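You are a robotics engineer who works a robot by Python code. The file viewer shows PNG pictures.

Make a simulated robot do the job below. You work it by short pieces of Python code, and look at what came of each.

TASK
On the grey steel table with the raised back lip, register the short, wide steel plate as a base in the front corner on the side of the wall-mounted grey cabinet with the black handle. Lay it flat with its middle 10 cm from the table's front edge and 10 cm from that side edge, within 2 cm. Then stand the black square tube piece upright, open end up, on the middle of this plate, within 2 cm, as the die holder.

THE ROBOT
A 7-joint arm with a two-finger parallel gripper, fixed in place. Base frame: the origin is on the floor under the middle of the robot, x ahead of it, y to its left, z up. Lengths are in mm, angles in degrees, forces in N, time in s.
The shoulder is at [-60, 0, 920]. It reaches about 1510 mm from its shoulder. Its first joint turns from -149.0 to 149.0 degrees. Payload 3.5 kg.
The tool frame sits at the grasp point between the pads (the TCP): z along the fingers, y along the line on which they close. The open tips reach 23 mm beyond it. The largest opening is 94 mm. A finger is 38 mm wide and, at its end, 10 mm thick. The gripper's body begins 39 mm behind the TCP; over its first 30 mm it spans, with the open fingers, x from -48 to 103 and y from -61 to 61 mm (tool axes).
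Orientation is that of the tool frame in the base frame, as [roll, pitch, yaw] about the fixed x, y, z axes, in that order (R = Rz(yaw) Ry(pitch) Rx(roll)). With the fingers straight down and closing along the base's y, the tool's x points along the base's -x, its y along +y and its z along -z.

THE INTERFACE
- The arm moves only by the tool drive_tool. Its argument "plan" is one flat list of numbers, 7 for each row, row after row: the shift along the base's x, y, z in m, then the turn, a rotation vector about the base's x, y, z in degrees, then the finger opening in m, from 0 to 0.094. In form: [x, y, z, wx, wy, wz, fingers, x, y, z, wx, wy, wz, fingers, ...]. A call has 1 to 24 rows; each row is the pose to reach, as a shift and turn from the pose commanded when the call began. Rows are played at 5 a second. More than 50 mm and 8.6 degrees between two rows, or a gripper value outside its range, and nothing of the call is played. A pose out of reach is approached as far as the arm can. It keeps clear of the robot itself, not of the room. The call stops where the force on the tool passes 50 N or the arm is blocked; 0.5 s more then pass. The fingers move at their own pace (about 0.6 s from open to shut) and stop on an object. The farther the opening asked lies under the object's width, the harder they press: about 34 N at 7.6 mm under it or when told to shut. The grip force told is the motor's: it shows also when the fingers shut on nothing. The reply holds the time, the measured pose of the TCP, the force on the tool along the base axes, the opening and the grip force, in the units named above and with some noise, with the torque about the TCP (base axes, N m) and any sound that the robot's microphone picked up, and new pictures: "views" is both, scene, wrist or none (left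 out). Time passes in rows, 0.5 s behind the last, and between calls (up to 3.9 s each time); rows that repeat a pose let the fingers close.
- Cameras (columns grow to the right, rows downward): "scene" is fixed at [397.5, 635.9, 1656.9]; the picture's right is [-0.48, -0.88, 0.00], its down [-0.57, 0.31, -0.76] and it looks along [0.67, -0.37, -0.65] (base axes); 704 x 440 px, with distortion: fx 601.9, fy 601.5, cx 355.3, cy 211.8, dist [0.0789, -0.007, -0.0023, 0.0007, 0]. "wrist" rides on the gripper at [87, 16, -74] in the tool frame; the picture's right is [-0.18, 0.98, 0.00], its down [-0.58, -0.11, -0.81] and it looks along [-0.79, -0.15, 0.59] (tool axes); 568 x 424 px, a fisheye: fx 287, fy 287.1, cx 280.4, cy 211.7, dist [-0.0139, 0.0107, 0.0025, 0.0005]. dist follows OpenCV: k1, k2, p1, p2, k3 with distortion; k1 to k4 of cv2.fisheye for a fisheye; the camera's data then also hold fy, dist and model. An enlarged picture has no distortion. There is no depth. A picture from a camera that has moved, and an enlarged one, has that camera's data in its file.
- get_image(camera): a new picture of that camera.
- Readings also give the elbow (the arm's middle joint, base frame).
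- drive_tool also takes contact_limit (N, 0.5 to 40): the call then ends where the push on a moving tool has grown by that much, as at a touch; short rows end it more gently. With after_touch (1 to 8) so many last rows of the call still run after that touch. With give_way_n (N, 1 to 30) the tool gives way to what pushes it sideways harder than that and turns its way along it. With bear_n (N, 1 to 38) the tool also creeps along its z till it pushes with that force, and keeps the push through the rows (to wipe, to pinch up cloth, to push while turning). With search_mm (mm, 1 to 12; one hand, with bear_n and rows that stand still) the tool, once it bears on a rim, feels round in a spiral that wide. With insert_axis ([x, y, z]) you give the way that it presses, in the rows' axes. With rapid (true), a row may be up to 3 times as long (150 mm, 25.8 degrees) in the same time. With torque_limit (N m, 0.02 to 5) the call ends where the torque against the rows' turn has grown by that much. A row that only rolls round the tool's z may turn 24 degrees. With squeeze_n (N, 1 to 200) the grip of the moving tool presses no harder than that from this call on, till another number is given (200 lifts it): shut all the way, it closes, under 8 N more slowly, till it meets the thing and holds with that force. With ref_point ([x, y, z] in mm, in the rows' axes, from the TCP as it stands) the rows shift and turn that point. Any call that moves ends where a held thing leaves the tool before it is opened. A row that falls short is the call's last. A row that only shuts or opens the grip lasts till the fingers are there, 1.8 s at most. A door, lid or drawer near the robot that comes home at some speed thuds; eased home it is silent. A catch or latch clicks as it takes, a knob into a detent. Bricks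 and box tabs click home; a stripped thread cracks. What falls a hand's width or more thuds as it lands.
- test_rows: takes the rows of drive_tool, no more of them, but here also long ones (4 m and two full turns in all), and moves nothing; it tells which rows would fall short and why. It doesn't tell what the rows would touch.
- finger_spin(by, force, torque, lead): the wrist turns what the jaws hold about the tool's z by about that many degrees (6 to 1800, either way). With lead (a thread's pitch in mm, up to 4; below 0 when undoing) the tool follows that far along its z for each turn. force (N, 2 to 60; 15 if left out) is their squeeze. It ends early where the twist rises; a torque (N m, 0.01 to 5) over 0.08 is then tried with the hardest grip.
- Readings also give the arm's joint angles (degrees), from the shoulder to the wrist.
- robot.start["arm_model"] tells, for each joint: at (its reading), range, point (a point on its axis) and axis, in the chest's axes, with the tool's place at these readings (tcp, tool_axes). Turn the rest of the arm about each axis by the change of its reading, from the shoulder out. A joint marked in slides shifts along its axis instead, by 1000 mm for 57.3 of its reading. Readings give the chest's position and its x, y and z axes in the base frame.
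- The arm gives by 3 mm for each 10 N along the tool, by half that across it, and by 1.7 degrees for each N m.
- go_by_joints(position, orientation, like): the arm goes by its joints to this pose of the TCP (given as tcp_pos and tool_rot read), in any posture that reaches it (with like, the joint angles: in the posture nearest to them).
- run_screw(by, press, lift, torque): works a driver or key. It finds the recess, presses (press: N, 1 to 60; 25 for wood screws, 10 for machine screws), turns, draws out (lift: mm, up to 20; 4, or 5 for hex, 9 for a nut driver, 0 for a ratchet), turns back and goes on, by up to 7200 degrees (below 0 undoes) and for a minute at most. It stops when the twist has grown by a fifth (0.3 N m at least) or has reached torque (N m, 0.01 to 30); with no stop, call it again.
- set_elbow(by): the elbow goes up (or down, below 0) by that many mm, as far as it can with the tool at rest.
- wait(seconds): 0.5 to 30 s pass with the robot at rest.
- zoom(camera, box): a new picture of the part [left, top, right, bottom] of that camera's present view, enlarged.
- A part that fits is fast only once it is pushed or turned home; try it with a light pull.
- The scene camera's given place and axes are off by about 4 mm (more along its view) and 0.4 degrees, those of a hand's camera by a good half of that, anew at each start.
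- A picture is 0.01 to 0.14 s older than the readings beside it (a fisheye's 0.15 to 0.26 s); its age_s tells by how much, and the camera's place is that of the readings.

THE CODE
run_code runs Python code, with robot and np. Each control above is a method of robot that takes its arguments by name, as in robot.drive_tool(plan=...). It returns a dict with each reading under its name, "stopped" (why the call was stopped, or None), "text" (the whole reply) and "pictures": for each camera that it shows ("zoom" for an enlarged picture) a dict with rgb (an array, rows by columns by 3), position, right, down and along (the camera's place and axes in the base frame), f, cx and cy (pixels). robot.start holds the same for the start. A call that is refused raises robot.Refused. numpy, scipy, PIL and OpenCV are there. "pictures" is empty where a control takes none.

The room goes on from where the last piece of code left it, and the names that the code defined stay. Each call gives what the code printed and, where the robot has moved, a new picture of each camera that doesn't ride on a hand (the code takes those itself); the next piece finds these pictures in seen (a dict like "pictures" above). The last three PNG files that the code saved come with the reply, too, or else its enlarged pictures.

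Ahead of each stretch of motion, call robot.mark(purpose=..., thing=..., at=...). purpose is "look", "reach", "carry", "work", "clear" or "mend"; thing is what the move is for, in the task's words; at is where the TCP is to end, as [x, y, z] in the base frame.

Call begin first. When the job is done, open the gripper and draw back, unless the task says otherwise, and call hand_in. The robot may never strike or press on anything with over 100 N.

Request:
begin()

```text
The code runs in /workdir/runs/start0.
clock: 0.0
tcp_pos: [970.4, -110.8, 1071.8]
tool_rot: [179.9, 0.0, 179.9]
wrist_force: [-1.3, 1.3, -0.3]
ft_torque: [-0.02, -0.02, -0.01]
opening: 94.0
grip_force: 0.0
joint angles: [6.1, 107.4, 14.3, 17.0, 0.0, -107.4, -6.1]
elbow: [878.7, -101.2, 1216.0]
chest position: [-60.2, 0.0, 918.8]
chest axes: [[1.0, 0.0, 0.0001], [0.0, 1.0, 0.0], [-0.0001, 0.0, 1.0]]
at 0 s; pictures: scene
```

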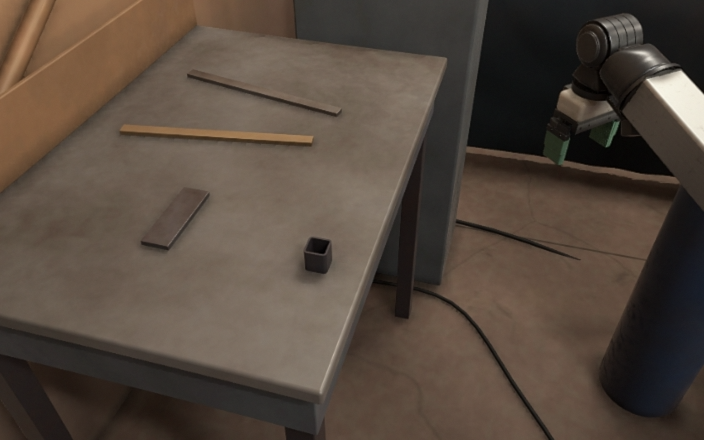

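```python
print(robot.start.keys())
print(robot.start['arm_model'])
from PIL import Image
s=robot.get_image(camera='scene'); w=robot.get_image(camera='wrist')
print(s['text']); print(w['text'])
for k,v in s['pictures']['scene'].items():
    if k!='rgb': print(k,v)
for k,v in w['pictures']['wrist'].items():
    if k!='rgb': print(k,v)
Image.fromarray(s['pictures']['scene']['rgb']).resize((1408,880),Image.LANCZOS).save('s.png')
Image.fromarray(w['pictures']['wrist']['rgb']).resize((1136,848),Image.LANCZOS).save('w.png')
```

```text
dict_keys(['stopped', 'text', 'clock', 'tcp_pos', 'tool_rot', 'wrist_force', 'ft_torque', 'opening', 'grip_force', 'joint angles', 'elbow', 'chest position', 'chest axes', 'pictures', 'arm_model'])
{'at': [6.1, 107.38, 14.31, 16.96, -0.01, -107.38, -6.11], 'range': [[-147.0, 147.0], [38.0, 138.0], [0.0, 23.0], [0.0, 23.0], [-164.0, 164.0], [-115.0, 115.0], [-172.0, 172.0]], 'point': [[0.0, 0.0, -129.1], [0.1, 0.0, 0.9], [635.7, -68.0, 201.0], [935.6, -100.0, 295.4], [935.6, -100.0, 295.4], [1030.5, -110.2, 325.2], [1030.5, -110.2, 260.2]], 'axis': [[-0.0001, 0.0, -1.0], [-0.1063, -0.9943, 0.0], [0.949, -0.1014, 0.2987], [0.949, -0.1014, 0.2987], [0.949, -0.1014, 0.2987], [-0.1063, -0.9943, 0.0001], [0.0, -0.0001, -1.0]], 'slides': [False, False, True, True, False, False, False], 'tcp': [1030.5, -110.2, 153.2], 'tool_axes': [[-1.0, 0.0, 0.0], [0.0, 1.0, -0.0001], [0.0, -0.0001, -1.0]]}
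taken
taken
position [ 397.5  635.9 1656.9]
right [-0.4841 -0.875   0.    ]
down [-0.568   0.3142 -0.7607]
along [ 0.6656 -0.3682 -0.6491]
f 601.9
cx 355.3
cy 211.8
fy 601.5
dist [ 0.0789 -0.007  -0.0023  0.0007  0.    ]
model radial
age_s 0.073
position [ 884.4  -93.3 1144.8]
right [1.826e-01 9.832e-01 4.000e-04]
down [ 0.582  -0.1084  0.806 ]
along [ 0.7925 -0.1469 -0.592 ]
f 287.0
cx 280.4
cy 211.7
fy 287.1
dist [-0.0139  0.0107  0.0025  0.0005]
model fisheye
age_s 0.239
at 0 s; pictures: s.png, w.png
```

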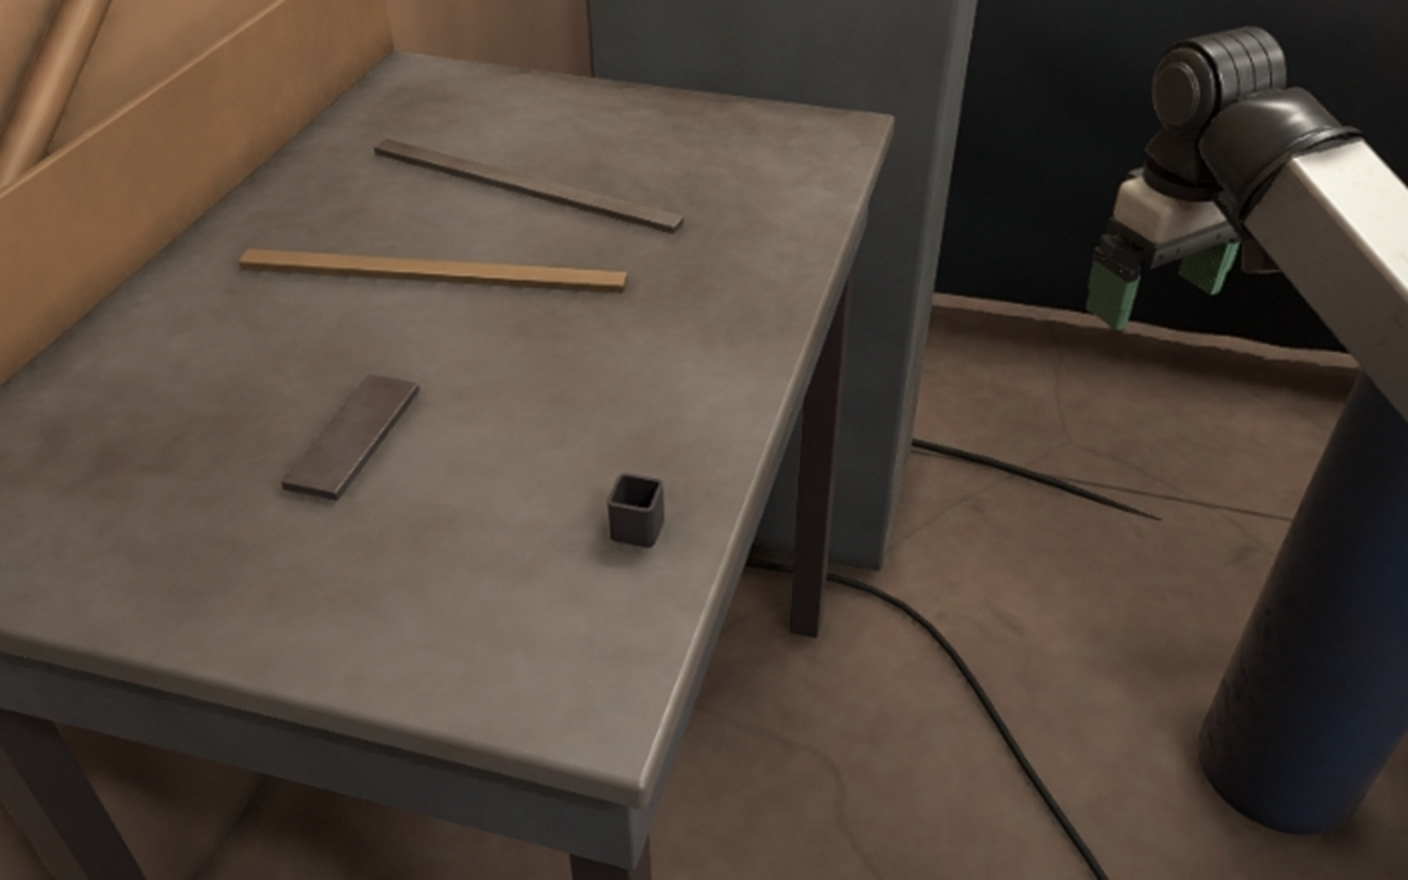

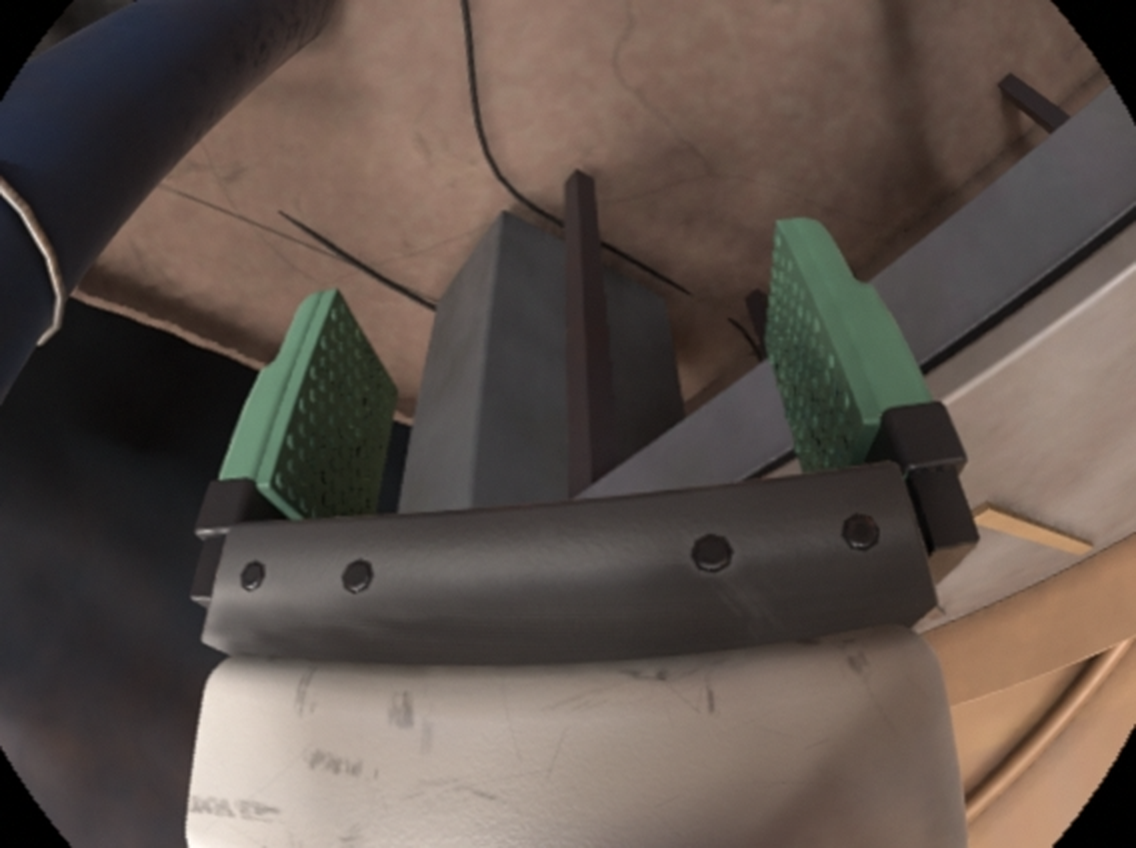

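```python
import cv2
def ray(p,uv):
    uv=np.array(uv,float).reshape(-1,1,2)
    K=np.array([[p['f'],0,p['cx']],[0,p.get('fy',p['f']),p['cy']],[0,0,1]])
    m=p.get('model')
    if m=='fisheye': n=cv2.fisheye.undistortPoints(uv,K,np.array(p['dist'],float))
    elif m=='radial': n=cv2.undistortPoints(uv,K,np.array(p['dist'],float))
    else: n=cv2.undistortPoints(uv,K,None)
    n=n.reshape(-1,2)
    d=n[:,:1]*np.array(p['right'])+n[:,1:]*np.array(p['down'])+np.array(p['along'])
    return d/np.linalg.norm(d,axis=1,keepdims=True)
def onz(p,uv,z):
    d=ray(p,uv); o=np.array(p['position'],float)
    return o+d*((z-o[2])/d[:,2:])
def proj(p,P):
    P=np.array(P,float).reshape(-1,3)-np.array(p['position'])
    c=P@np.array([p['right'],p['down'],p['along']]).T
    K=np.array([[p['f'],0,p['cx']],[0,p.get('fy',p['f']),p['cy']],[0,0,1]])
    m=p.get('model')
    if m=='fisheye': u,_=cv2.fisheye.projectPoints(c.reshape(-1,1,3),np.zeros(3),np.zeros(3),K,np.array(p['dist'],float))
    else: u,_=cv2.projectPoints(c.reshape(-1,1,3),np.zeros(3),np.zeros(3),K,np.array(p['dist'],float) if m=='radial' else None)
    return u.reshape(-1,2)
def tri(obs):
    A=np.zeros((3,3));b=np.zeros(3);L=[]
    for p,uv in obs:
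        d=ray(p,uv)[0];o=np.array(p['position'],float);M=np.eye(3)-np.outer(d,d);A+=M;b+=M@o;L.append((M,o))
    X=np.linalg.solve(A,b)
    return X,[round(float(np.linalg.norm(M@(X-o))),1) for M,o in L]
np.set_printoptions(precision=1,suppress=True)
S0=s['pictures']['scene'];W0=w['pictures']['wrist']
print('leg',onz(S0,[[409,318],[395,317]],0), 'cab',onz(S0,[[440,285]],0))
print(onz(W0,[[289,85],[252,105]],0))
for z in (750,800,850,900):
    print(z,onz(S0,[[446,58],[322,396],[198,26],[0,316],[0,191],[175,218],[318,265]],z))
Z={}
for n,b in dict(plate=[125,175,235,260],tube=[285,225,355,285],corner=[380,0,520,120]).items():
    r=robot.zoom(camera='scene',box=b);Z[n]=r['pictures']['zoom'];Image.fromarray(Z[n]['rgb']).save(n+'.png');print(n,{k:v for k,v in Z[n].items() if k!='rgb'},Z[n]['rgb'].shape)
```

```text
leg [[1502.8 -190.7    0. ]
 [1530.2 -150.     0. ]] cab [[1578.7 -376.     0. ]]
[[1498.8 -168.4    0. ]
 [1572.  -354.3    0. ]]
750 [[1862.7 -514.   750. ]
 [ 932.1  404.9  750. ]
 [2490.2  118.7  750. ]
 [1385.7  855.9  750. ]
 [1797.5  818.5  750. ]
 [1506.9  491.7  750. ]
 [1214.5  273.6  750. ]]
800 [[1781.9 -450.6  800. ]
 [ 902.6  417.7  800. ]
 [2374.8  147.2  800. ]
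 [1331.2  843.8  800. ]
 [1720.3  808.4  800. ]
 [1445.8  499.7  800. ]
 [1169.5  293.6  800. ]]
850 [[1701.1 -387.2  850. ]
 [ 873.2  430.4  850. ]
 [2259.4  175.7  850. ]
 [1276.7  831.7  850. ]
 [1643.1  798.3  850. ]
 [1384.6  507.6  850. ]
 [1124.4  313.5  850. ]]
900 [[1620.3 -323.8  900. ]
 [ 843.7  443.1  900. ]
 [2144.1  204.2  900. ]
 [1222.2  819.5  900. ]
 [1565.9  788.3  900. ]
 [1323.4  515.6  900. ]
 [1079.4  333.5  900. ]]
plate {'position': array([ 397.5,  635.9, 1656.9]), 'right': array([-0.5, -0.9,  0. ]), 'down': array([-0.6,  0.3, -0.8]), 'along': array([ 0.7, -0.4, -0.6]), 'f': 3135.2, 'cx': 1257.7, 'cy': 190.8, 'age_s': 0.073} (442, 704, 3)
tube {'position': array([ 397.5,  635.9, 1656.9]), 'right': array([-0.5, -0.9,  0. ]), 'down': array([-0.6,  0.3, -0.8]), 'along': array([ 0.7, -0.4, -0.6]), 'f': 4429.0, 'cx': 611.6, 'cy': -97.3, 'age_s': 0.073} (442, 704, 3)
corner {'position': array([ 397.5,  635.9, 1656.9]), 'right': array([-0.5, -0.9,  0. ]), 'down': array([-0.6,  0.3, -0.8]), 'along': array([ 0.7, -0.4, -0.6]), 'f': 2243.8, 'cx': 2.1, 'cy': 780.6, 'age_s': 0.073} (442, 704, 3)
at 0 s; pictures: plate.png, tube.png, corner.png
```

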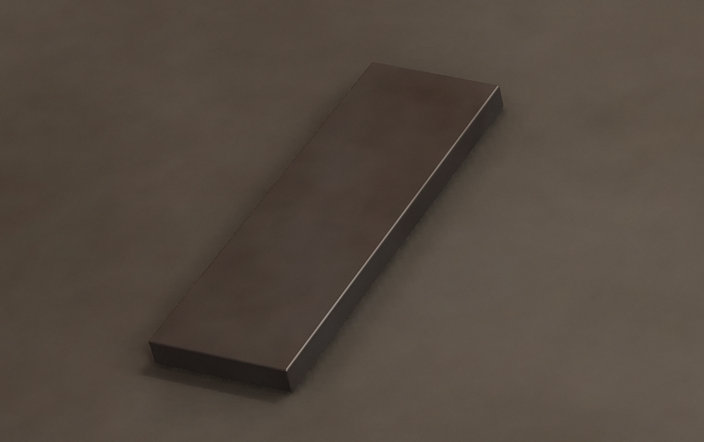

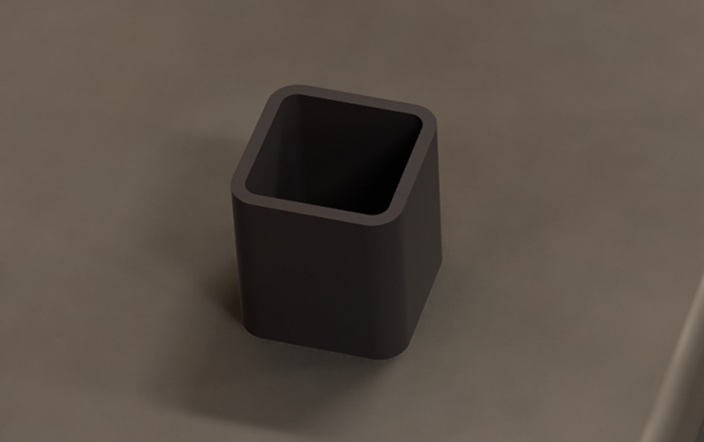

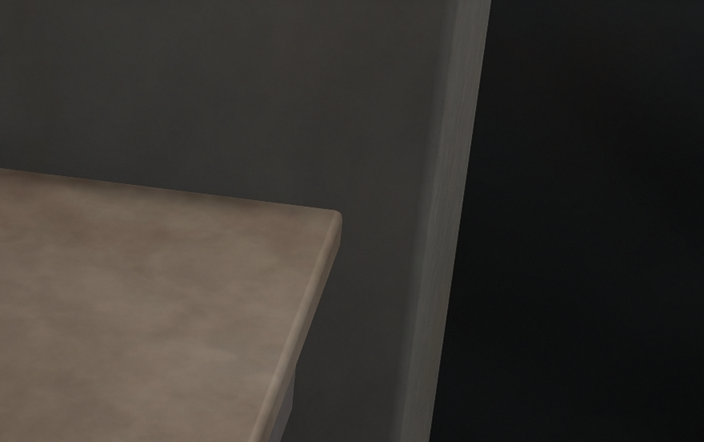

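```python
np.set_printoptions(precision=2,suppress=True)
def zm(n,cam,b):
    r=robot.zoom(camera=cam,box=b);Z[n]=r['pictures']['zoom'];Image.fromarray(Z[n]['rgb']).save(n+'.png');print(n,{k:v for k,v in Z[n].items() if k!='rgb'},Z[n]['rgb'].shape);return Z[n]
zm('wbar','wrist',[440,200,568,330])
zm('sbar','scene',[110,60,350,170])
zm('wtl','wrist',[0,0,120,90])
```

```text
wbar {'position': array([ 884.4,  -93.3, 1144.8]), 'right': array([0.18, 0.98, 0.  ]), 'down': array([ 0.58, -0.11,  0.81]), 'along': array([ 0.79, -0.15, -0.59]), 'f': 513.4, 'cx': -320.7, 'cy': 117.5, 'age_s': 0.239} (568, 568, 3)
sbar {'position': array([ 397.5,  635.9, 1656.9]), 'right': array([-0.48, -0.88,  0.  ]), 'down': array([-0.57,  0.31, -0.76]), 'along': array([ 0.67, -0.37, -0.65]), 'f': 1787.9, 'cx': 719.6, 'cy': 505.9, 'age_s': 0.073} (442, 704, 3)
wtl {'position': array([ 884.4,  -93.3, 1144.8]), 'right': array([0.18, 0.98, 0.  ]), 'down': array([ 0.58, -0.11,  0.81]), 'along': array([ 0.79, -0.15, -0.59]), 'f': 348.3, 'cx': 746.6, 'cy': 746.6, 'age_s': 0.239} (568, 568, 3)
at 0 s; pictures: wbar.png, sbar.png, wtl.png
```

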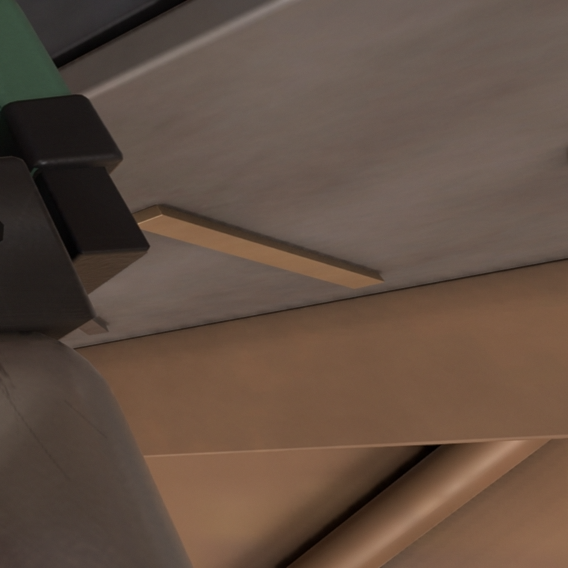

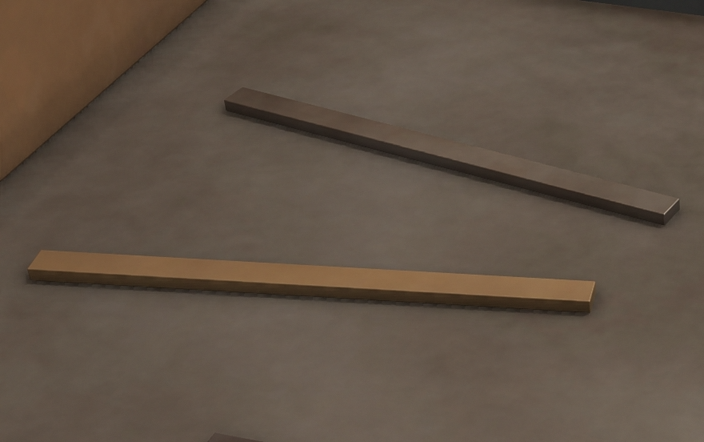

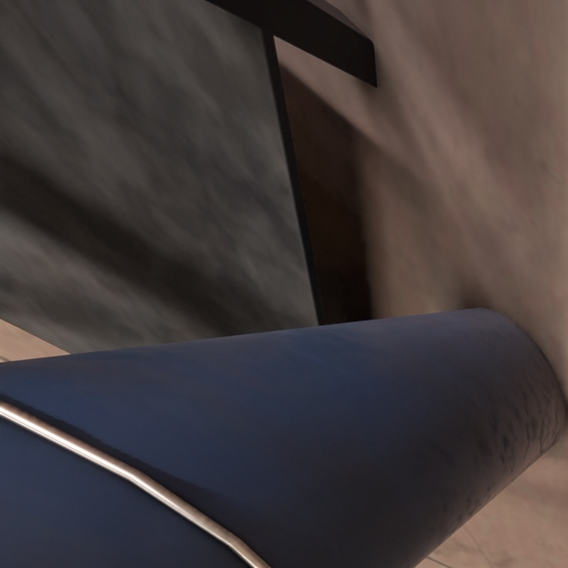

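```python
for a,b in [((161,214),(590,302)),((384,281),(28,269)),((354,289),(41,250)),((158,205),(589,312)),((107,331),(225,100))]:
    print(tri([(Z['wbar'],a),(Z['sbar'],b)]))
zm('wl','wrist',[0,140,130,424])
zm('wr','wrist',[440,280,568,424])
zm('wtr','wrist',[420,0,568,150])
```

```text
(array([1332.69,  219.81,  965.08]), [4.0, 4.0])
(array([1561.4 ,  547.37,  964.49]), [4.3, 4.3])
(array([1581.01,  533.7 ,  965.58]), [3.9, 3.9])
(array([1332.21,  221.15,  957.49]), [4.1, 4.1])
(array([1734.  ,  352.98,  965.88]), [5.0, 5.0])
wl {'position': array([ 884.4,  -93.3, 1144.8]), 'right': array([0.18, 0.98, 0.  ]), 'down': array([ 0.58, -0.11,  0.81]), 'along': array([ 0.79, -0.15, -0.59]), 'f': 223.8, 'cx': 479.8, 'cy': 87.8, 'age_s': 0.239} (568, 568, 3)
wr {'position': array([ 884.4,  -93.3, 1144.8]), 'right': array([0.18, 0.98, 0.  ]), 'down': array([ 0.58, -0.11,  0.81]), 'along': array([ 0.79, -0.15, -0.59]), 'f': 303.5, 'cx': -83.1, 'cy': -83.1, 'age_s': 0.239} (568, 568, 3)
wtr {'position': array([ 884.4,  -93.3, 1144.8]), 'right': array([0.18, 0.98, 0.  ]), 'down': array([ 0.58, -0.11,  0.81]), 'along': array([ 0.79, -0.15, -0.59]), 'f': 298.0, 'cx': -71.3, 'cy': 638.9, 'age_s': 0.239} (568, 568, 3)
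at 0 s; pictures: wl.png, wr.png, wtr.png
```

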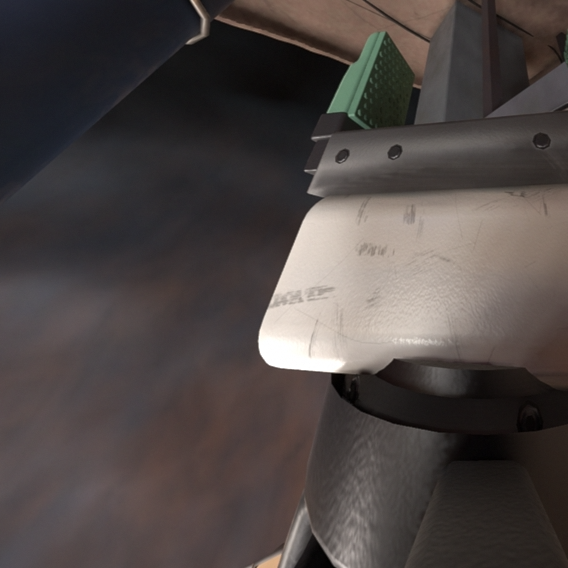

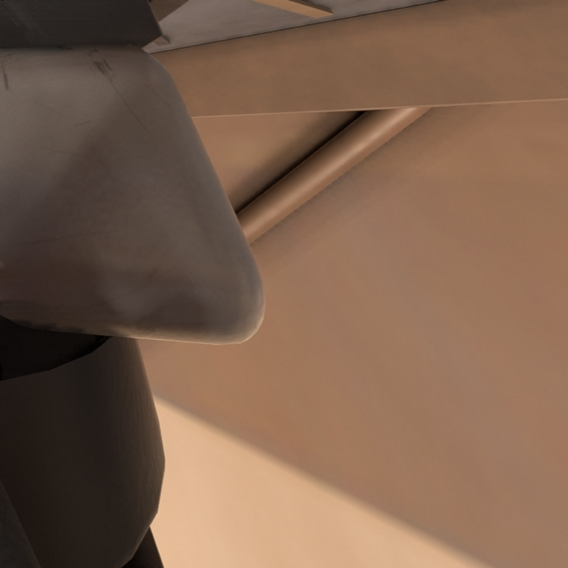

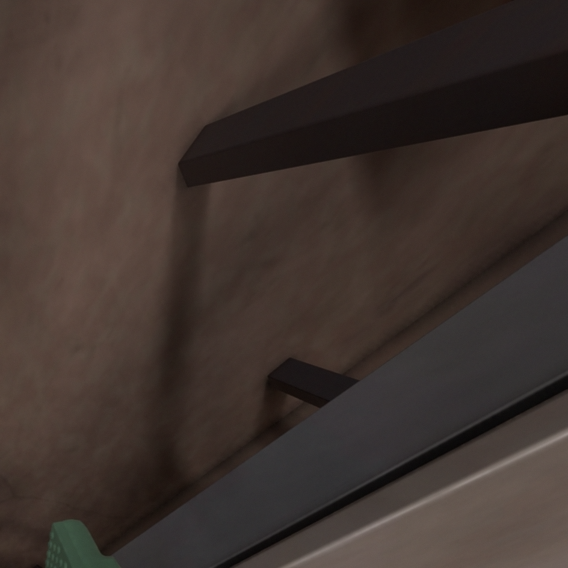

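```python
for zt in (945,957):
    P=onz(Z['plate'],[[149,342],[287,371],[499,86],[372,62]],zt+9)
    print(zt,P,P.mean(0),[np.linalg.norm(P[i]-P[(i+1)%4]) for i in range(4)], np.hypot(P[:,0]+60,P[:,1]))
    print(onz(Z['plate'],[[155,362],[291,392],[503,105]],zt))
    print('table',onz(S0,[[446,58],[322,396],[198,26],[0,316],[0,191]],zt+0))
    for h in (45,50,55): print('tube',h,onz(Z['tube'],[[335,154]],zt+h), onz(Z['tube'],[[222,198],[396,231],[444,108],[281,80]],zt+h))
    print(onz(Z['tube'],[[236,333],[402,364]],zt))
zm('nc','scene',[240,320,400,440])
zm('left','scene',[0,0,240,200])
zm('cab','scene',[180,0,520,120])
```

```text
945 [[1227.1   591.19  954.  ]
 [1191.72  555.52  954.  ]
 [1301.08  447.73  954.  ]
 [1336.86  483.55  954.  ]] [1264.19  519.5   954.  ] [np.float64(50.23746091550268), np.float64(153.54888404152712), np.float64(50.618753472818284), np.float64(153.73327547131697)] [1416.38 1369.46 1432.83 1478.18]
[[1227.13  591.28  945.  ]
 [1191.51  556.09  945.  ]
 [1301.34  447.61  945.  ]]
table [[1547.64 -266.72  945.  ]
 [ 817.15  454.61  945.  ]
 [2040.22  229.89  945.  ]
 [1173.19  808.61  945.  ]
 [1496.48  779.21  945.  ]]
tube 45 [[1036.79  351.01  990.  ]] [[1036.28  378.33  990.  ]
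 [1009.17  350.12  990.  ]
 [1038.31  323.55  990.  ]
 [1063.86  351.    990.  ]]
tube 50 [[1032.    353.14  995.  ]] [[1031.49  380.26  995.  ]
 [1004.59  352.26  995.  ]
 [1033.51  325.9   995.  ]
 [1058.86  353.13  995.  ]]
tube 55 [[1027.21  355.28 1000.  ]] [[1026.7   382.2  1000.  ]
 [1000.    354.4  1000.  ]
 [1028.7   328.24 1000.  ]
 [1053.86  355.27 1000.  ]]
[[1038.96  376.48  945.  ]
 [1012.65  348.47  945.  ]]
957 [[1212.94  591.95  966.  ]
 [1178.17  556.89  966.  ]
 [1285.66  450.95  966.  ]
 [1320.82  486.15  966.  ]] [1249.39  521.48  966.  ] [np.float64(49.37980046453387), np.float64(150.92747757048127), np.float64(49.754583545838905), np.float64(151.10872104585718)] [1403.84 1357.64 1419.21 1463.9 ]
[[1213.14  592.03  957.  ]
 [1178.13  557.44  957.  ]
 [1286.1   450.79  957.  ]]
table [[1528.25 -251.5   957.  ]
 [ 810.08  457.66  957.  ]
 [2012.53  236.73  957.  ]
 [1160.12  805.7   957.  ]
 [1477.95  776.8   957.  ]]
tube 45 [[1025.29  356.13 1002.  ]] [[1024.79  382.97 1002.  ]
 [ 998.16  355.26 1002.  ]
 [1026.78  329.17 1002.  ]
 [1051.87  356.12 1002.  ]]
tube 50 [[1020.5   358.27 1007.  ]] [[1020.    384.9  1007.  ]
 [ 993.58  357.4  1007.  ]
 [1021.98  331.52 1007.  ]
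 [1046.87  358.26 1007.  ]]
tube 55 [[1015.7   360.41 1012.  ]] [[1015.21  386.83 1012.  ]
 [ 988.99  359.55 1012.  ]
 [1017.17  333.86 1012.  ]
 [1041.87  360.4  1012.  ]]
[[1028.15  380.85  957.  ]
 [1002.28  353.31  957.  ]]
nc {'position': array([ 397.5,  635.9, 1656.9]), 'right': array([-0.48, -0.88,  0.  ]), 'down': array([-0.57,  0.31, -0.76]), 'along': array([ 0.67, -0.37, -0.65]), 'f': 2242.2, 'cx': 482.8, 'cy': -402.0, 'age_s': 0.073} (442, 704, 3)
left {'position': array([ 397.5,  635.9, 1656.9]), 'right': array([-0.48, -0.88,  0.  ]), 'down': array([-0.57,  0.31, -0.76]), 'along': array([ 0.67, -0.37, -0.65]), 'f': 1343.3, 'cx': 810.5, 'cy': 466.2, 'age_s': 0.073} (442, 704, 3)
cab {'position': array([ 397.5,  635.9, 1656.9]), 'right': array([-0.48, -0.88,  0.  ]), 'down': array([-0.57,  0.31, -0.76]), 'along': array([ 0.67, -0.37, -0.65]), 'f': 1256.9, 'cx': 362.9, 'cy': 475.7, 'age_s': 0.073} (442, 704, 3)
at 0 s; pictures: nc.png, left.png, cab.png
```

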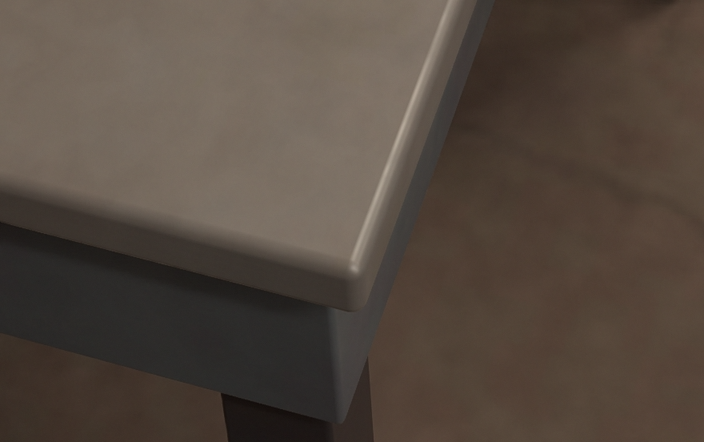

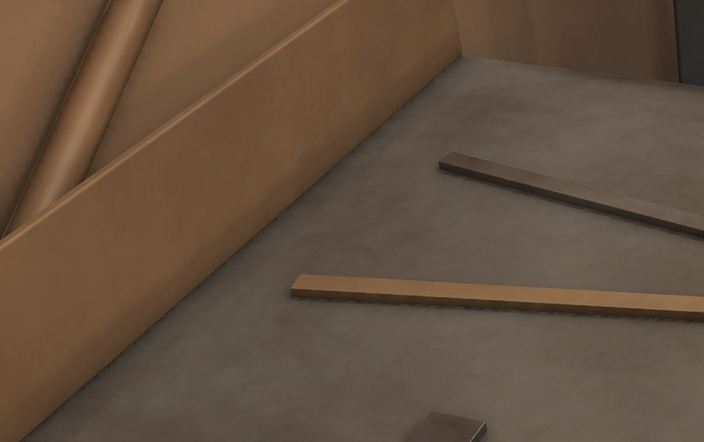

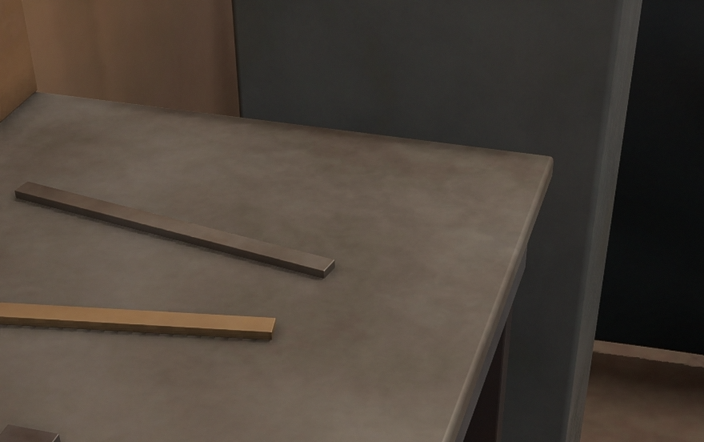

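```python
from scipy.spatial.transform import Rotation as Ro, Slerp
def Rt(psi,th,side=0):
    p,t=np.radians([psi,th])
    z=np.array([np.sin(t)*np.cos(p),np.sin(t)*np.sin(p),-np.cos(t)]);x=np.array([np.cos(t)*np.cos(p),np.cos(t)*np.sin(p),np.sin(t)])
    R=Ro.from_matrix(np.c_[x,np.cross(z,x),z])
    return Ro.from_rotvec(np.radians(side)*np.array([np.cos(p),np.sin(p),0]))*R
cmdP=np.array([970.4,-110.4,1072.0]);cmdR=Rt(-180,0)
def rows(L):
    out=[]
    for P,R,o in L: out+=list((np.array(P)-cmdP)/1000)+list((R*cmdR.inv()).as_rotvec(degrees=True))+[o/1000]
    return [float(v) for v in out]
SH=np.array([-60,0,920.])
C=np.array([1249,521,0.])
def tcp_for(corner,R): return np.array(corner)-R.apply([-19,0,23])
for psi,th in [(-44.6,0),(-44.6,50),(-38,50),(-34,50),(-30,50),(-26,50),(-25,45),(-20,45)]:
    R=Rt(psi,th);P=tcp_for([1249,521,960],R) if th else np.array([1249,521,983.])
    Wc=P-R.apply([0,0,172])
    r=robot.test_rows(plan=rows([([1080,300,1100],Rt(-90,0),94),(P+[-60,20,60],R,94),(P,R,94)]))
    print(psi,th,P,round(np.linalg.norm(Wc-SH),1),r['text'])
```

```text
-44.6 0 [1249.  521.  983.] 1428.3 would fall short: row 2, 3 (row 2: joint 3, 4 at its end (1 is at the shoulder); short by 63.0 mm and 11.0 degrees; no clear posture reaches the last pose from here)
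-44.6 50 [1245.15  524.8   989.34] 1371.4 would fall short: row 3 (row 3: joint 3, 4 at its end (1 is at the shoulder); short by 44.0 mm and 0.0 degrees; no clear posture reaches the last pose from here)
-38 50 [1244.74  524.33  989.34] 1356.9 would fall short: row 3 (row 3: joint 3, 4 at its end (1 is at the shoulder); short by 8.0 mm and 0.0 degrees; no clear posture reaches the last pose from here)
-34 50 [1244.52  524.02  989.34] 1348.4 every row is in reach
-30 50 [1244.32  523.7   989.34] 1340.4 every row is in reach
-26 50 [1244.14  523.37  989.34] 1332.7 every row is in reach
-25 45 [1246.44  522.2   989.7 ] 1340.3 every row is in reach
-20 45 [1246.34  521.97  989.7 ] 1332.4 every row is in reach
at 0 s; pictures: scene
```

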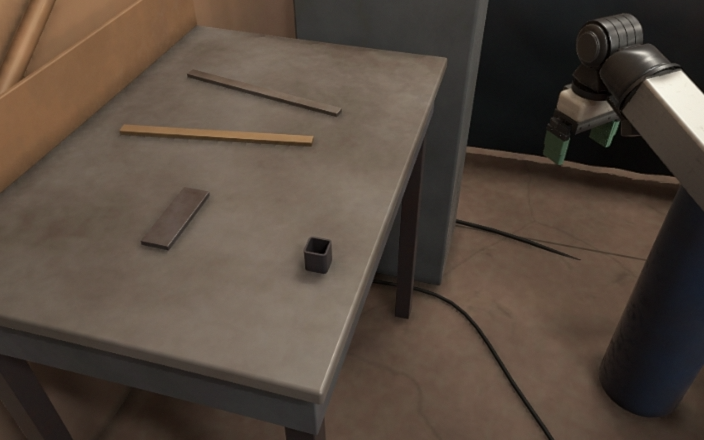

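```python
zm('fing','scene',[525,70,655,175])
zm('wf1','wrist',[100,130,220,270])
zm('wf2','wrist',[360,95,490,245])
```

```text
fing {'position': array([ 397.5,  635.9, 1656.9]), 'right': array([-0.48, -0.88,  0.  ]), 'down': array([-0.57,  0.31, -0.76]), 'along': array([ 0.67, -0.37, -0.65]), 'f': 2549.4, 'cx': -625.4, 'cy': 593.3, 'age_s': 0.073} (442, 704, 3)
wf1 {'position': array([ 884.4,  -93.3, 1144.8]), 'right': array([0.18, 0.98, 0.  ]), 'down': array([ 0.58, -0.11,  0.81]), 'along': array([ 0.79, -0.15, -0.59]), 'f': 975.9, 'cx': 757.2, 'cy': 333.7, 'age_s': 0.239} (568, 568, 3)
wf2 {'position': array([ 884.4,  -93.3, 1144.8]), 'right': array([0.18, 0.98, 0.  ]), 'down': array([ 0.58, -0.11,  0.81]), 'along': array([ 0.79, -0.15, -0.59]), 'f': 827.9, 'cx': -237.2, 'cy': 448.2, 'age_s': 0.239} (568, 568, 3)
at 0 s; pictures: fing.png, wf1.png, wf2.png
```

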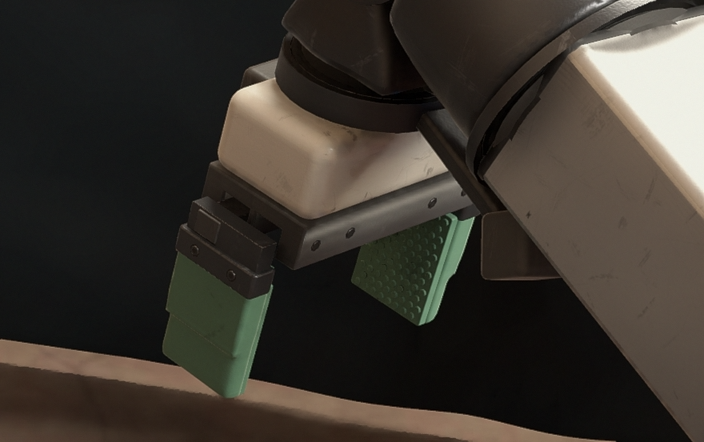

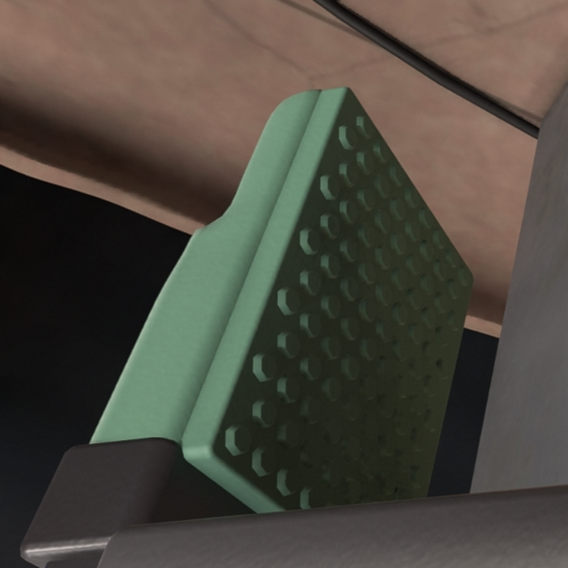

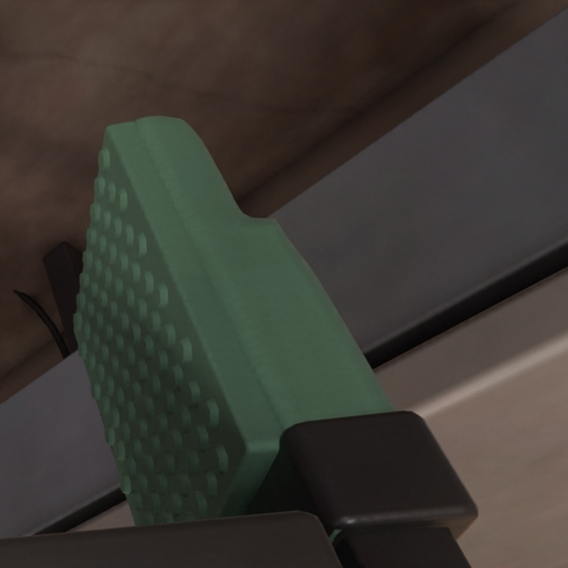

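```python
P0=np.array([970.4,-110.6,1071.9]);R0=Rt(-180,0)
pts=P0+R0.apply([[19,47,23],[-19,47,23],[19,-47,23],[-19,-47,23]])
print(proj(Z['fing'],pts));print(proj(Z['wf1'],pts[2:]));print(proj(Z['wf2'],pts[:2]))
from scipy.interpolate import CubicSpline, PchipInterpolator
cmdO=94.
def path(way,step=38,ang=7.0,nmin=2,ease=True):
    Ps=np.array([cmdP]+[np.array(w[0],float) for w in way]);Rs=Ro.concatenate([cmdR]+[w[1] for w in way]);Os=[cmdO]+[w[2] for w in way]
    d=[max(np.linalg.norm(Ps[i+1]-Ps[i])/step,np.degrees((Rs[i+1]*Rs[i].inv()).magnitude())/ang,1e-3) for i in range(len(way))]
    t=np.r_[0,np.cumsum(d)];T=t[-1]
    n=max(nmin,int(np.ceil(T+(1.2 if ease else 0))))
    wgt=np.ones(n)
    if ease and n>=3: wgt[0]=wgt[-1]=0.45
    if ease and n>=6: wgt[1]=wgt[-2]=0.9
    ss=np.clip(np.cumsum(wgt)/wgt.sum()*T,0,T)
    f=PchipInterpolator(t,Ps);sl=Slerp(t,Rs)
    return [(f(x),sl(x),float(np.interp(x,t,Os))) for x in ss]
def go(L,views='wrist',**kw):
    global cmdP,cmdR,cmdO,last
    r=robot.drive_tool(plan=rows(L),views=views,**kw);last=r
    if r['stopped']:
        cmdP=np.array(r['tcp_pos'],float);cmdR=Ro.from_euler('xyz',r['tool_rot'],degrees=True)
    else: cmdP,cmdR=np.array(L[-1][0],float),L[-1][1]
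    cmdO=L[-1][2]
    print(r['text']);return r
def sv(p,n,k=2):
    a=p['rgb'];Image.fromarray(a).resize((a.shape[1]*k,a.shape[0]*k),Image.LANCZOS).save(n)
L=path([([1110,310,1115],Rt(-80,0),94)])
print(len(L),robot.test_rows(plan=rows(L))['text'])
robot.mark(purpose='reach',thing='short, wide steel plate',at=[1244,524,989])
r=go(L)
W1=robot.get_image(camera='wrist')['pictures']['wrist'];sv(W1,'w.png')
z=zm('w1wide','wrist',[0,0,568,424]);Image.fromarray(z['rgb'][::-1,::-1]).resize((1000,1000)).save('w1wide.png')
z=zm('w1r','wrist',[440,200,568,424]);Image.fromarray(z['rgb'][::-1,::-1]).save('w1r.png')
```

```text
[[233.45 413.77]
 [167.86 365.51]
 [403.95 348.32]
 [336.47 303.14]]
[[339.87  77.44]
 [469.29 273.52]]
[[ 87.63 122.39]
 [ 57.86 329.74]]
16 every row is in reach
clock: 4.3
tcp_pos: [1110.1, 310.7, 1115.9]
tool_rot: [-180.0, -0.1, -80.3]
wrist_force: [-0.3, -1.2, 0.2]
ft_torque: [-0.01, 0.0, -0.01]
opening: 94.0
grip_force: 0.1
joint angles: [-14.8, 106.9, 19.6, 22.0, -0.2, -107.0, -84.9]
elbow: [1018.0, 287.3, 1261.0]
joints allow a turn about the tool's z of: [250.0, -80.0]
chest position: [-59.8, 0.5, 918.6]
chest axes: [[1.0, 0.0001, 0.0], [-0.0001, 1.0, -0.0007], [0.0, 0.0007, 1.0]]
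w1wide {'position': array([1111.1,  222.7, 1189.4]), 'right': array([-1.  ,  0.02, -0.  ]), 'down': array([0.01, 0.59, 0.8 ]), 'along': array([ 0.01,  0.8 , -0.59]), 'f': 132.4, 'cx': 283.8, 'cy': 283.8, 'age_s': 0.212} (568, 568, 3)
w1r {'position': array([1111.1,  222.7, 1189.4]), 'right': array([-1.  ,  0.02, -0.  ]), 'down': array([0.01, 0.59, 0.8 ]), 'along': array([ 0.01,  0.8 , -0.59]), 'f': 257.2, 'cx': 16.2, 'cy': 16.2, 'age_s': 0.212} (568, 568, 3)
at 4 s; pictures: scene, w.png, w1wide.png, w1r.png
```

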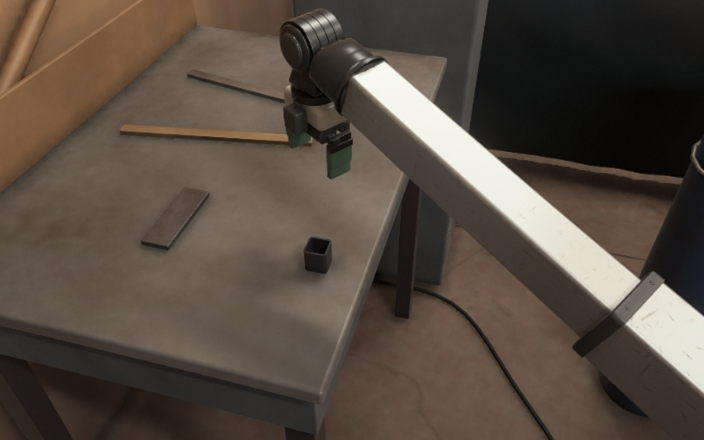

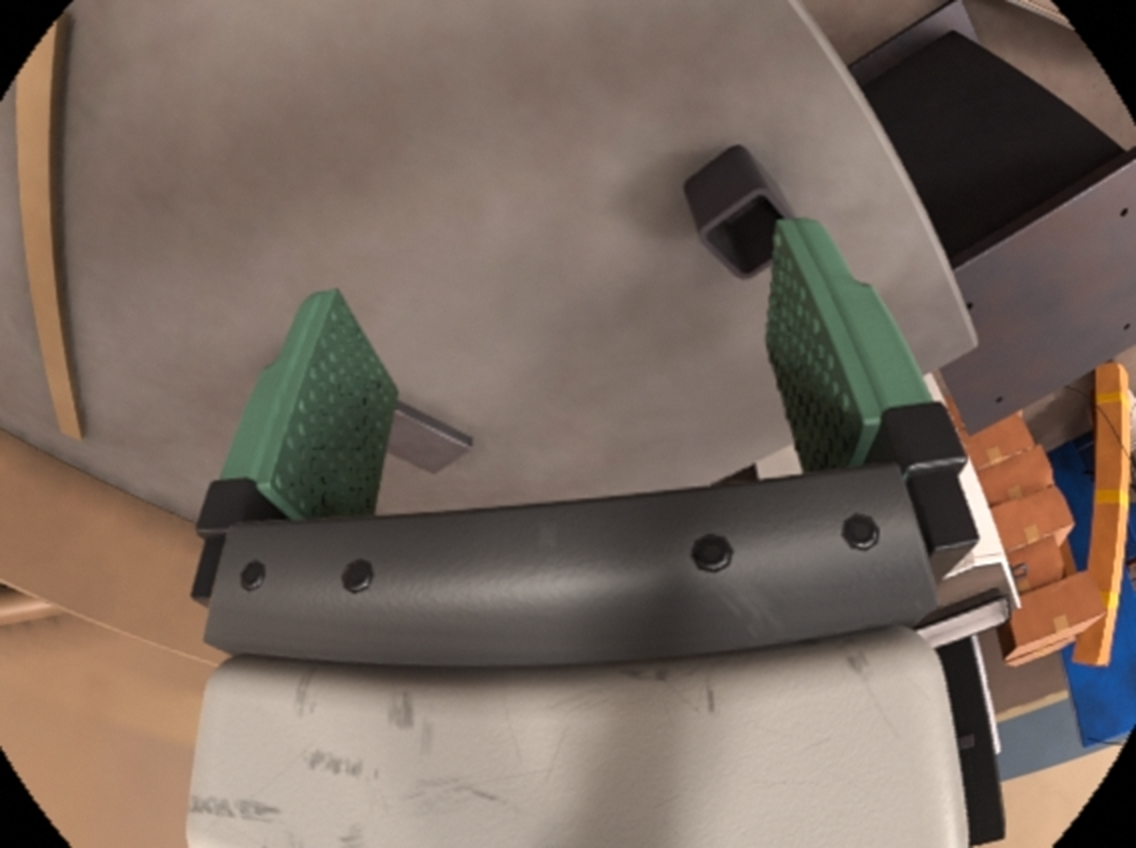

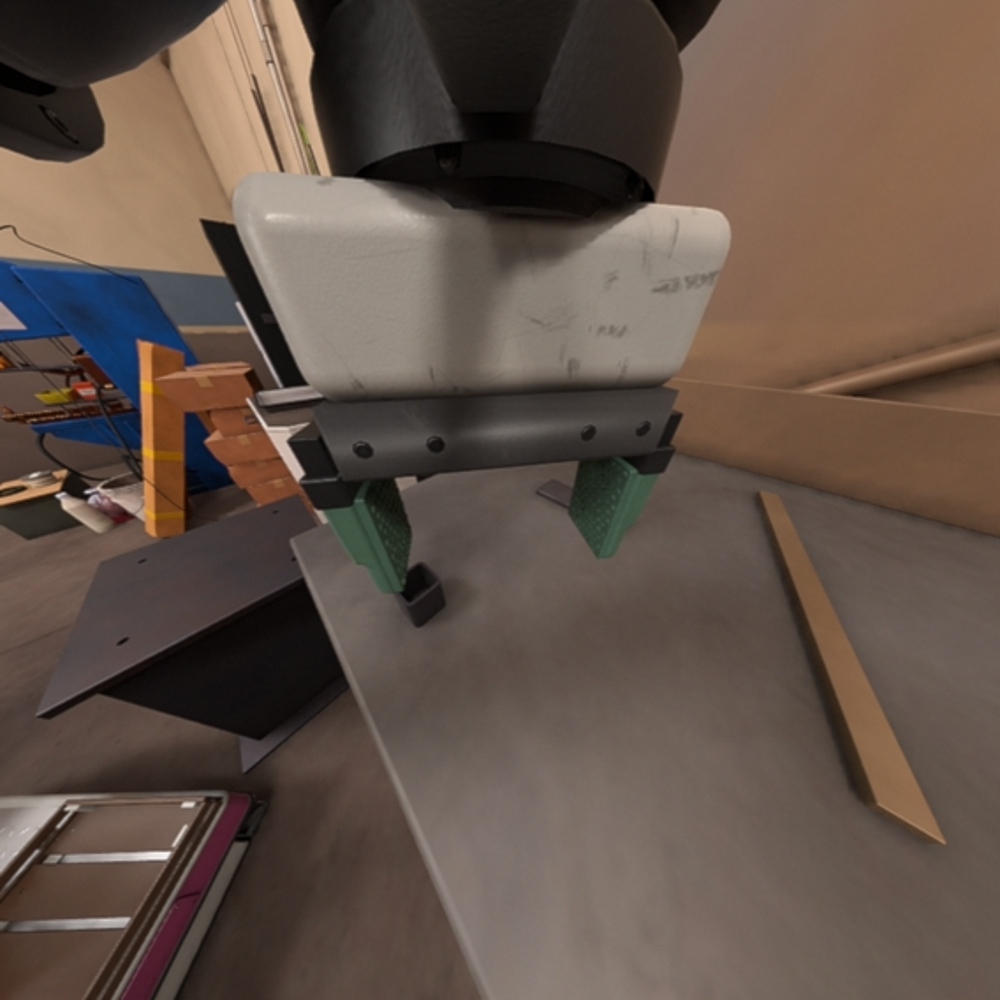

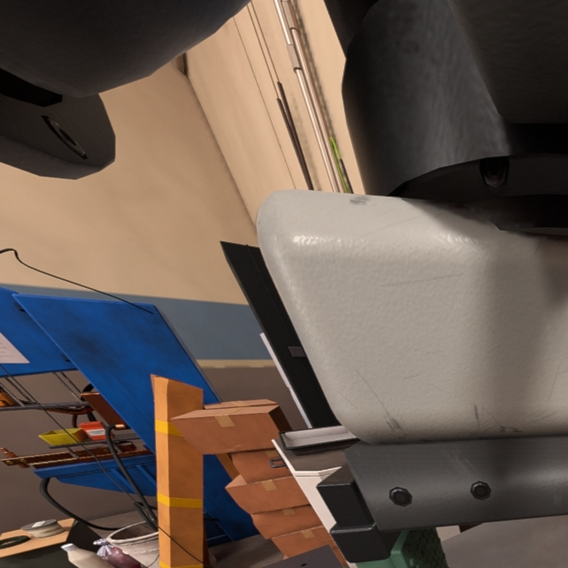

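```python
st1=dict(last)
zm('w1plate','wrist',[185,185,255,250])
zm('w1tube','wrist',[330,60,420,150])
zm('w1bar','wrist',[0,0,80,235])
```

```text
w1plate {'position': array([1111.1,  222.7, 1189.4]), 'right': array([-1.  ,  0.02, -0.  ]), 'down': array([0.01, 0.59, 0.8 ]), 'along': array([ 0.01,  0.8 , -0.59]), 'f': 2118.9, 'cx': 746.4, 'cy': 239.0, 'age_s': 0.212} (568, 568, 3)
w1tube {'position': array([1111.1,  222.7, 1189.4]), 'right': array([-1.  ,  0.02, -0.  ]), 'down': array([0.01, 0.59, 0.8 ]), 'along': array([ 0.01,  0.8 , -0.59]), 'f': 1334.2, 'cx': -231.8, 'cy': 862.4, 'age_s': 0.212} (568, 568, 3)
w1bar {'position': array([1111.1,  222.7, 1189.4]), 'right': array([-1.  ,  0.02, -0.  ]), 'down': array([0.01, 0.59, 0.8 ]), 'along': array([ 0.01,  0.8 , -0.59]), 'f': 250.4, 'cx': 536.9, 'cy': 536.9, 'age_s': 0.212} (568, 568, 3)
at 4 s; pictures: w1plate.png, w1tube.png, w1bar.png
```

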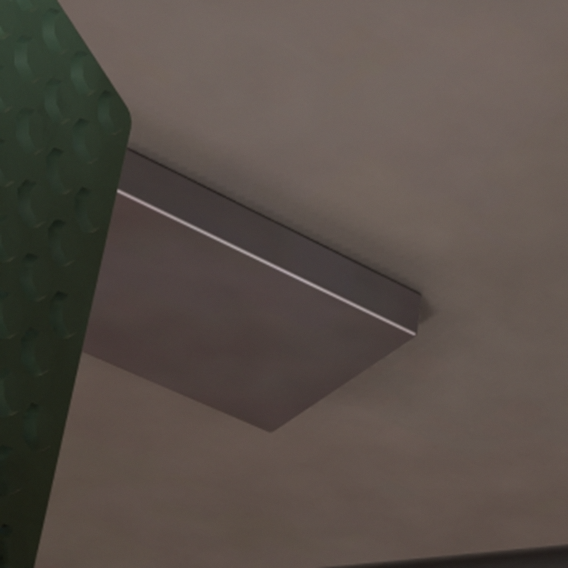

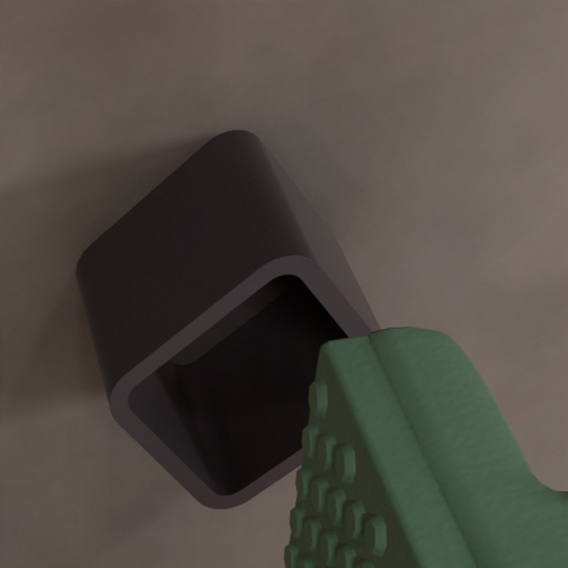

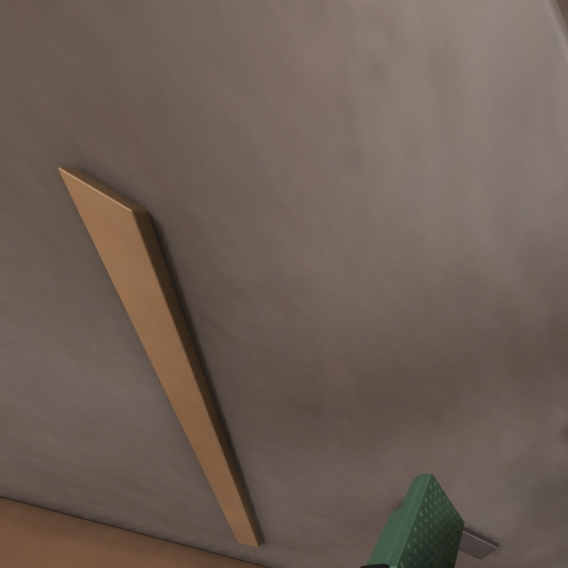

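```python
zm('w1corner','wrist',[440,110,520,200])
zm('w1barend','wrist',[15,185,65,235])
zm('fing1','scene',[270,95,370,185])
```

```text
w1corner {'position': array([1111.1,  222.7, 1189.4]), 'right': array([-1.  ,  0.02, -0.  ]), 'down': array([0.01, 0.59, 0.8 ]), 'along': array([ 0.01,  0.8 , -0.59]), 'f': 1018.1, 'cx': -635.7, 'cy': 562.5, 'age_s': 0.212} (568, 568, 3)
w1barend {'position': array([1111.1,  222.7, 1189.4]), 'right': array([-1.  ,  0.02, -0.  ]), 'down': array([0.01, 0.59, 0.8 ]), 'along': array([ 0.01,  0.8 , -0.59]), 'f': 1420.6, 'cx': 1900.7, 'cy': 296.1, 'age_s': 0.212} (568, 568, 3)
fing1 {'position': array([ 397.5,  635.9, 1656.9]), 'right': array([-0.48, -0.88,  0.  ]), 'down': array([-0.57,  0.31, -0.76]), 'along': array([ 0.67, -0.37, -0.65]), 'f': 2964.9, 'cx': 525.5, 'cy': 573.3, 'age_s': 0.079} (442, 704, 3)
at 4 s; pictures: w1corner.png, w1barend.png, fing1.png
```

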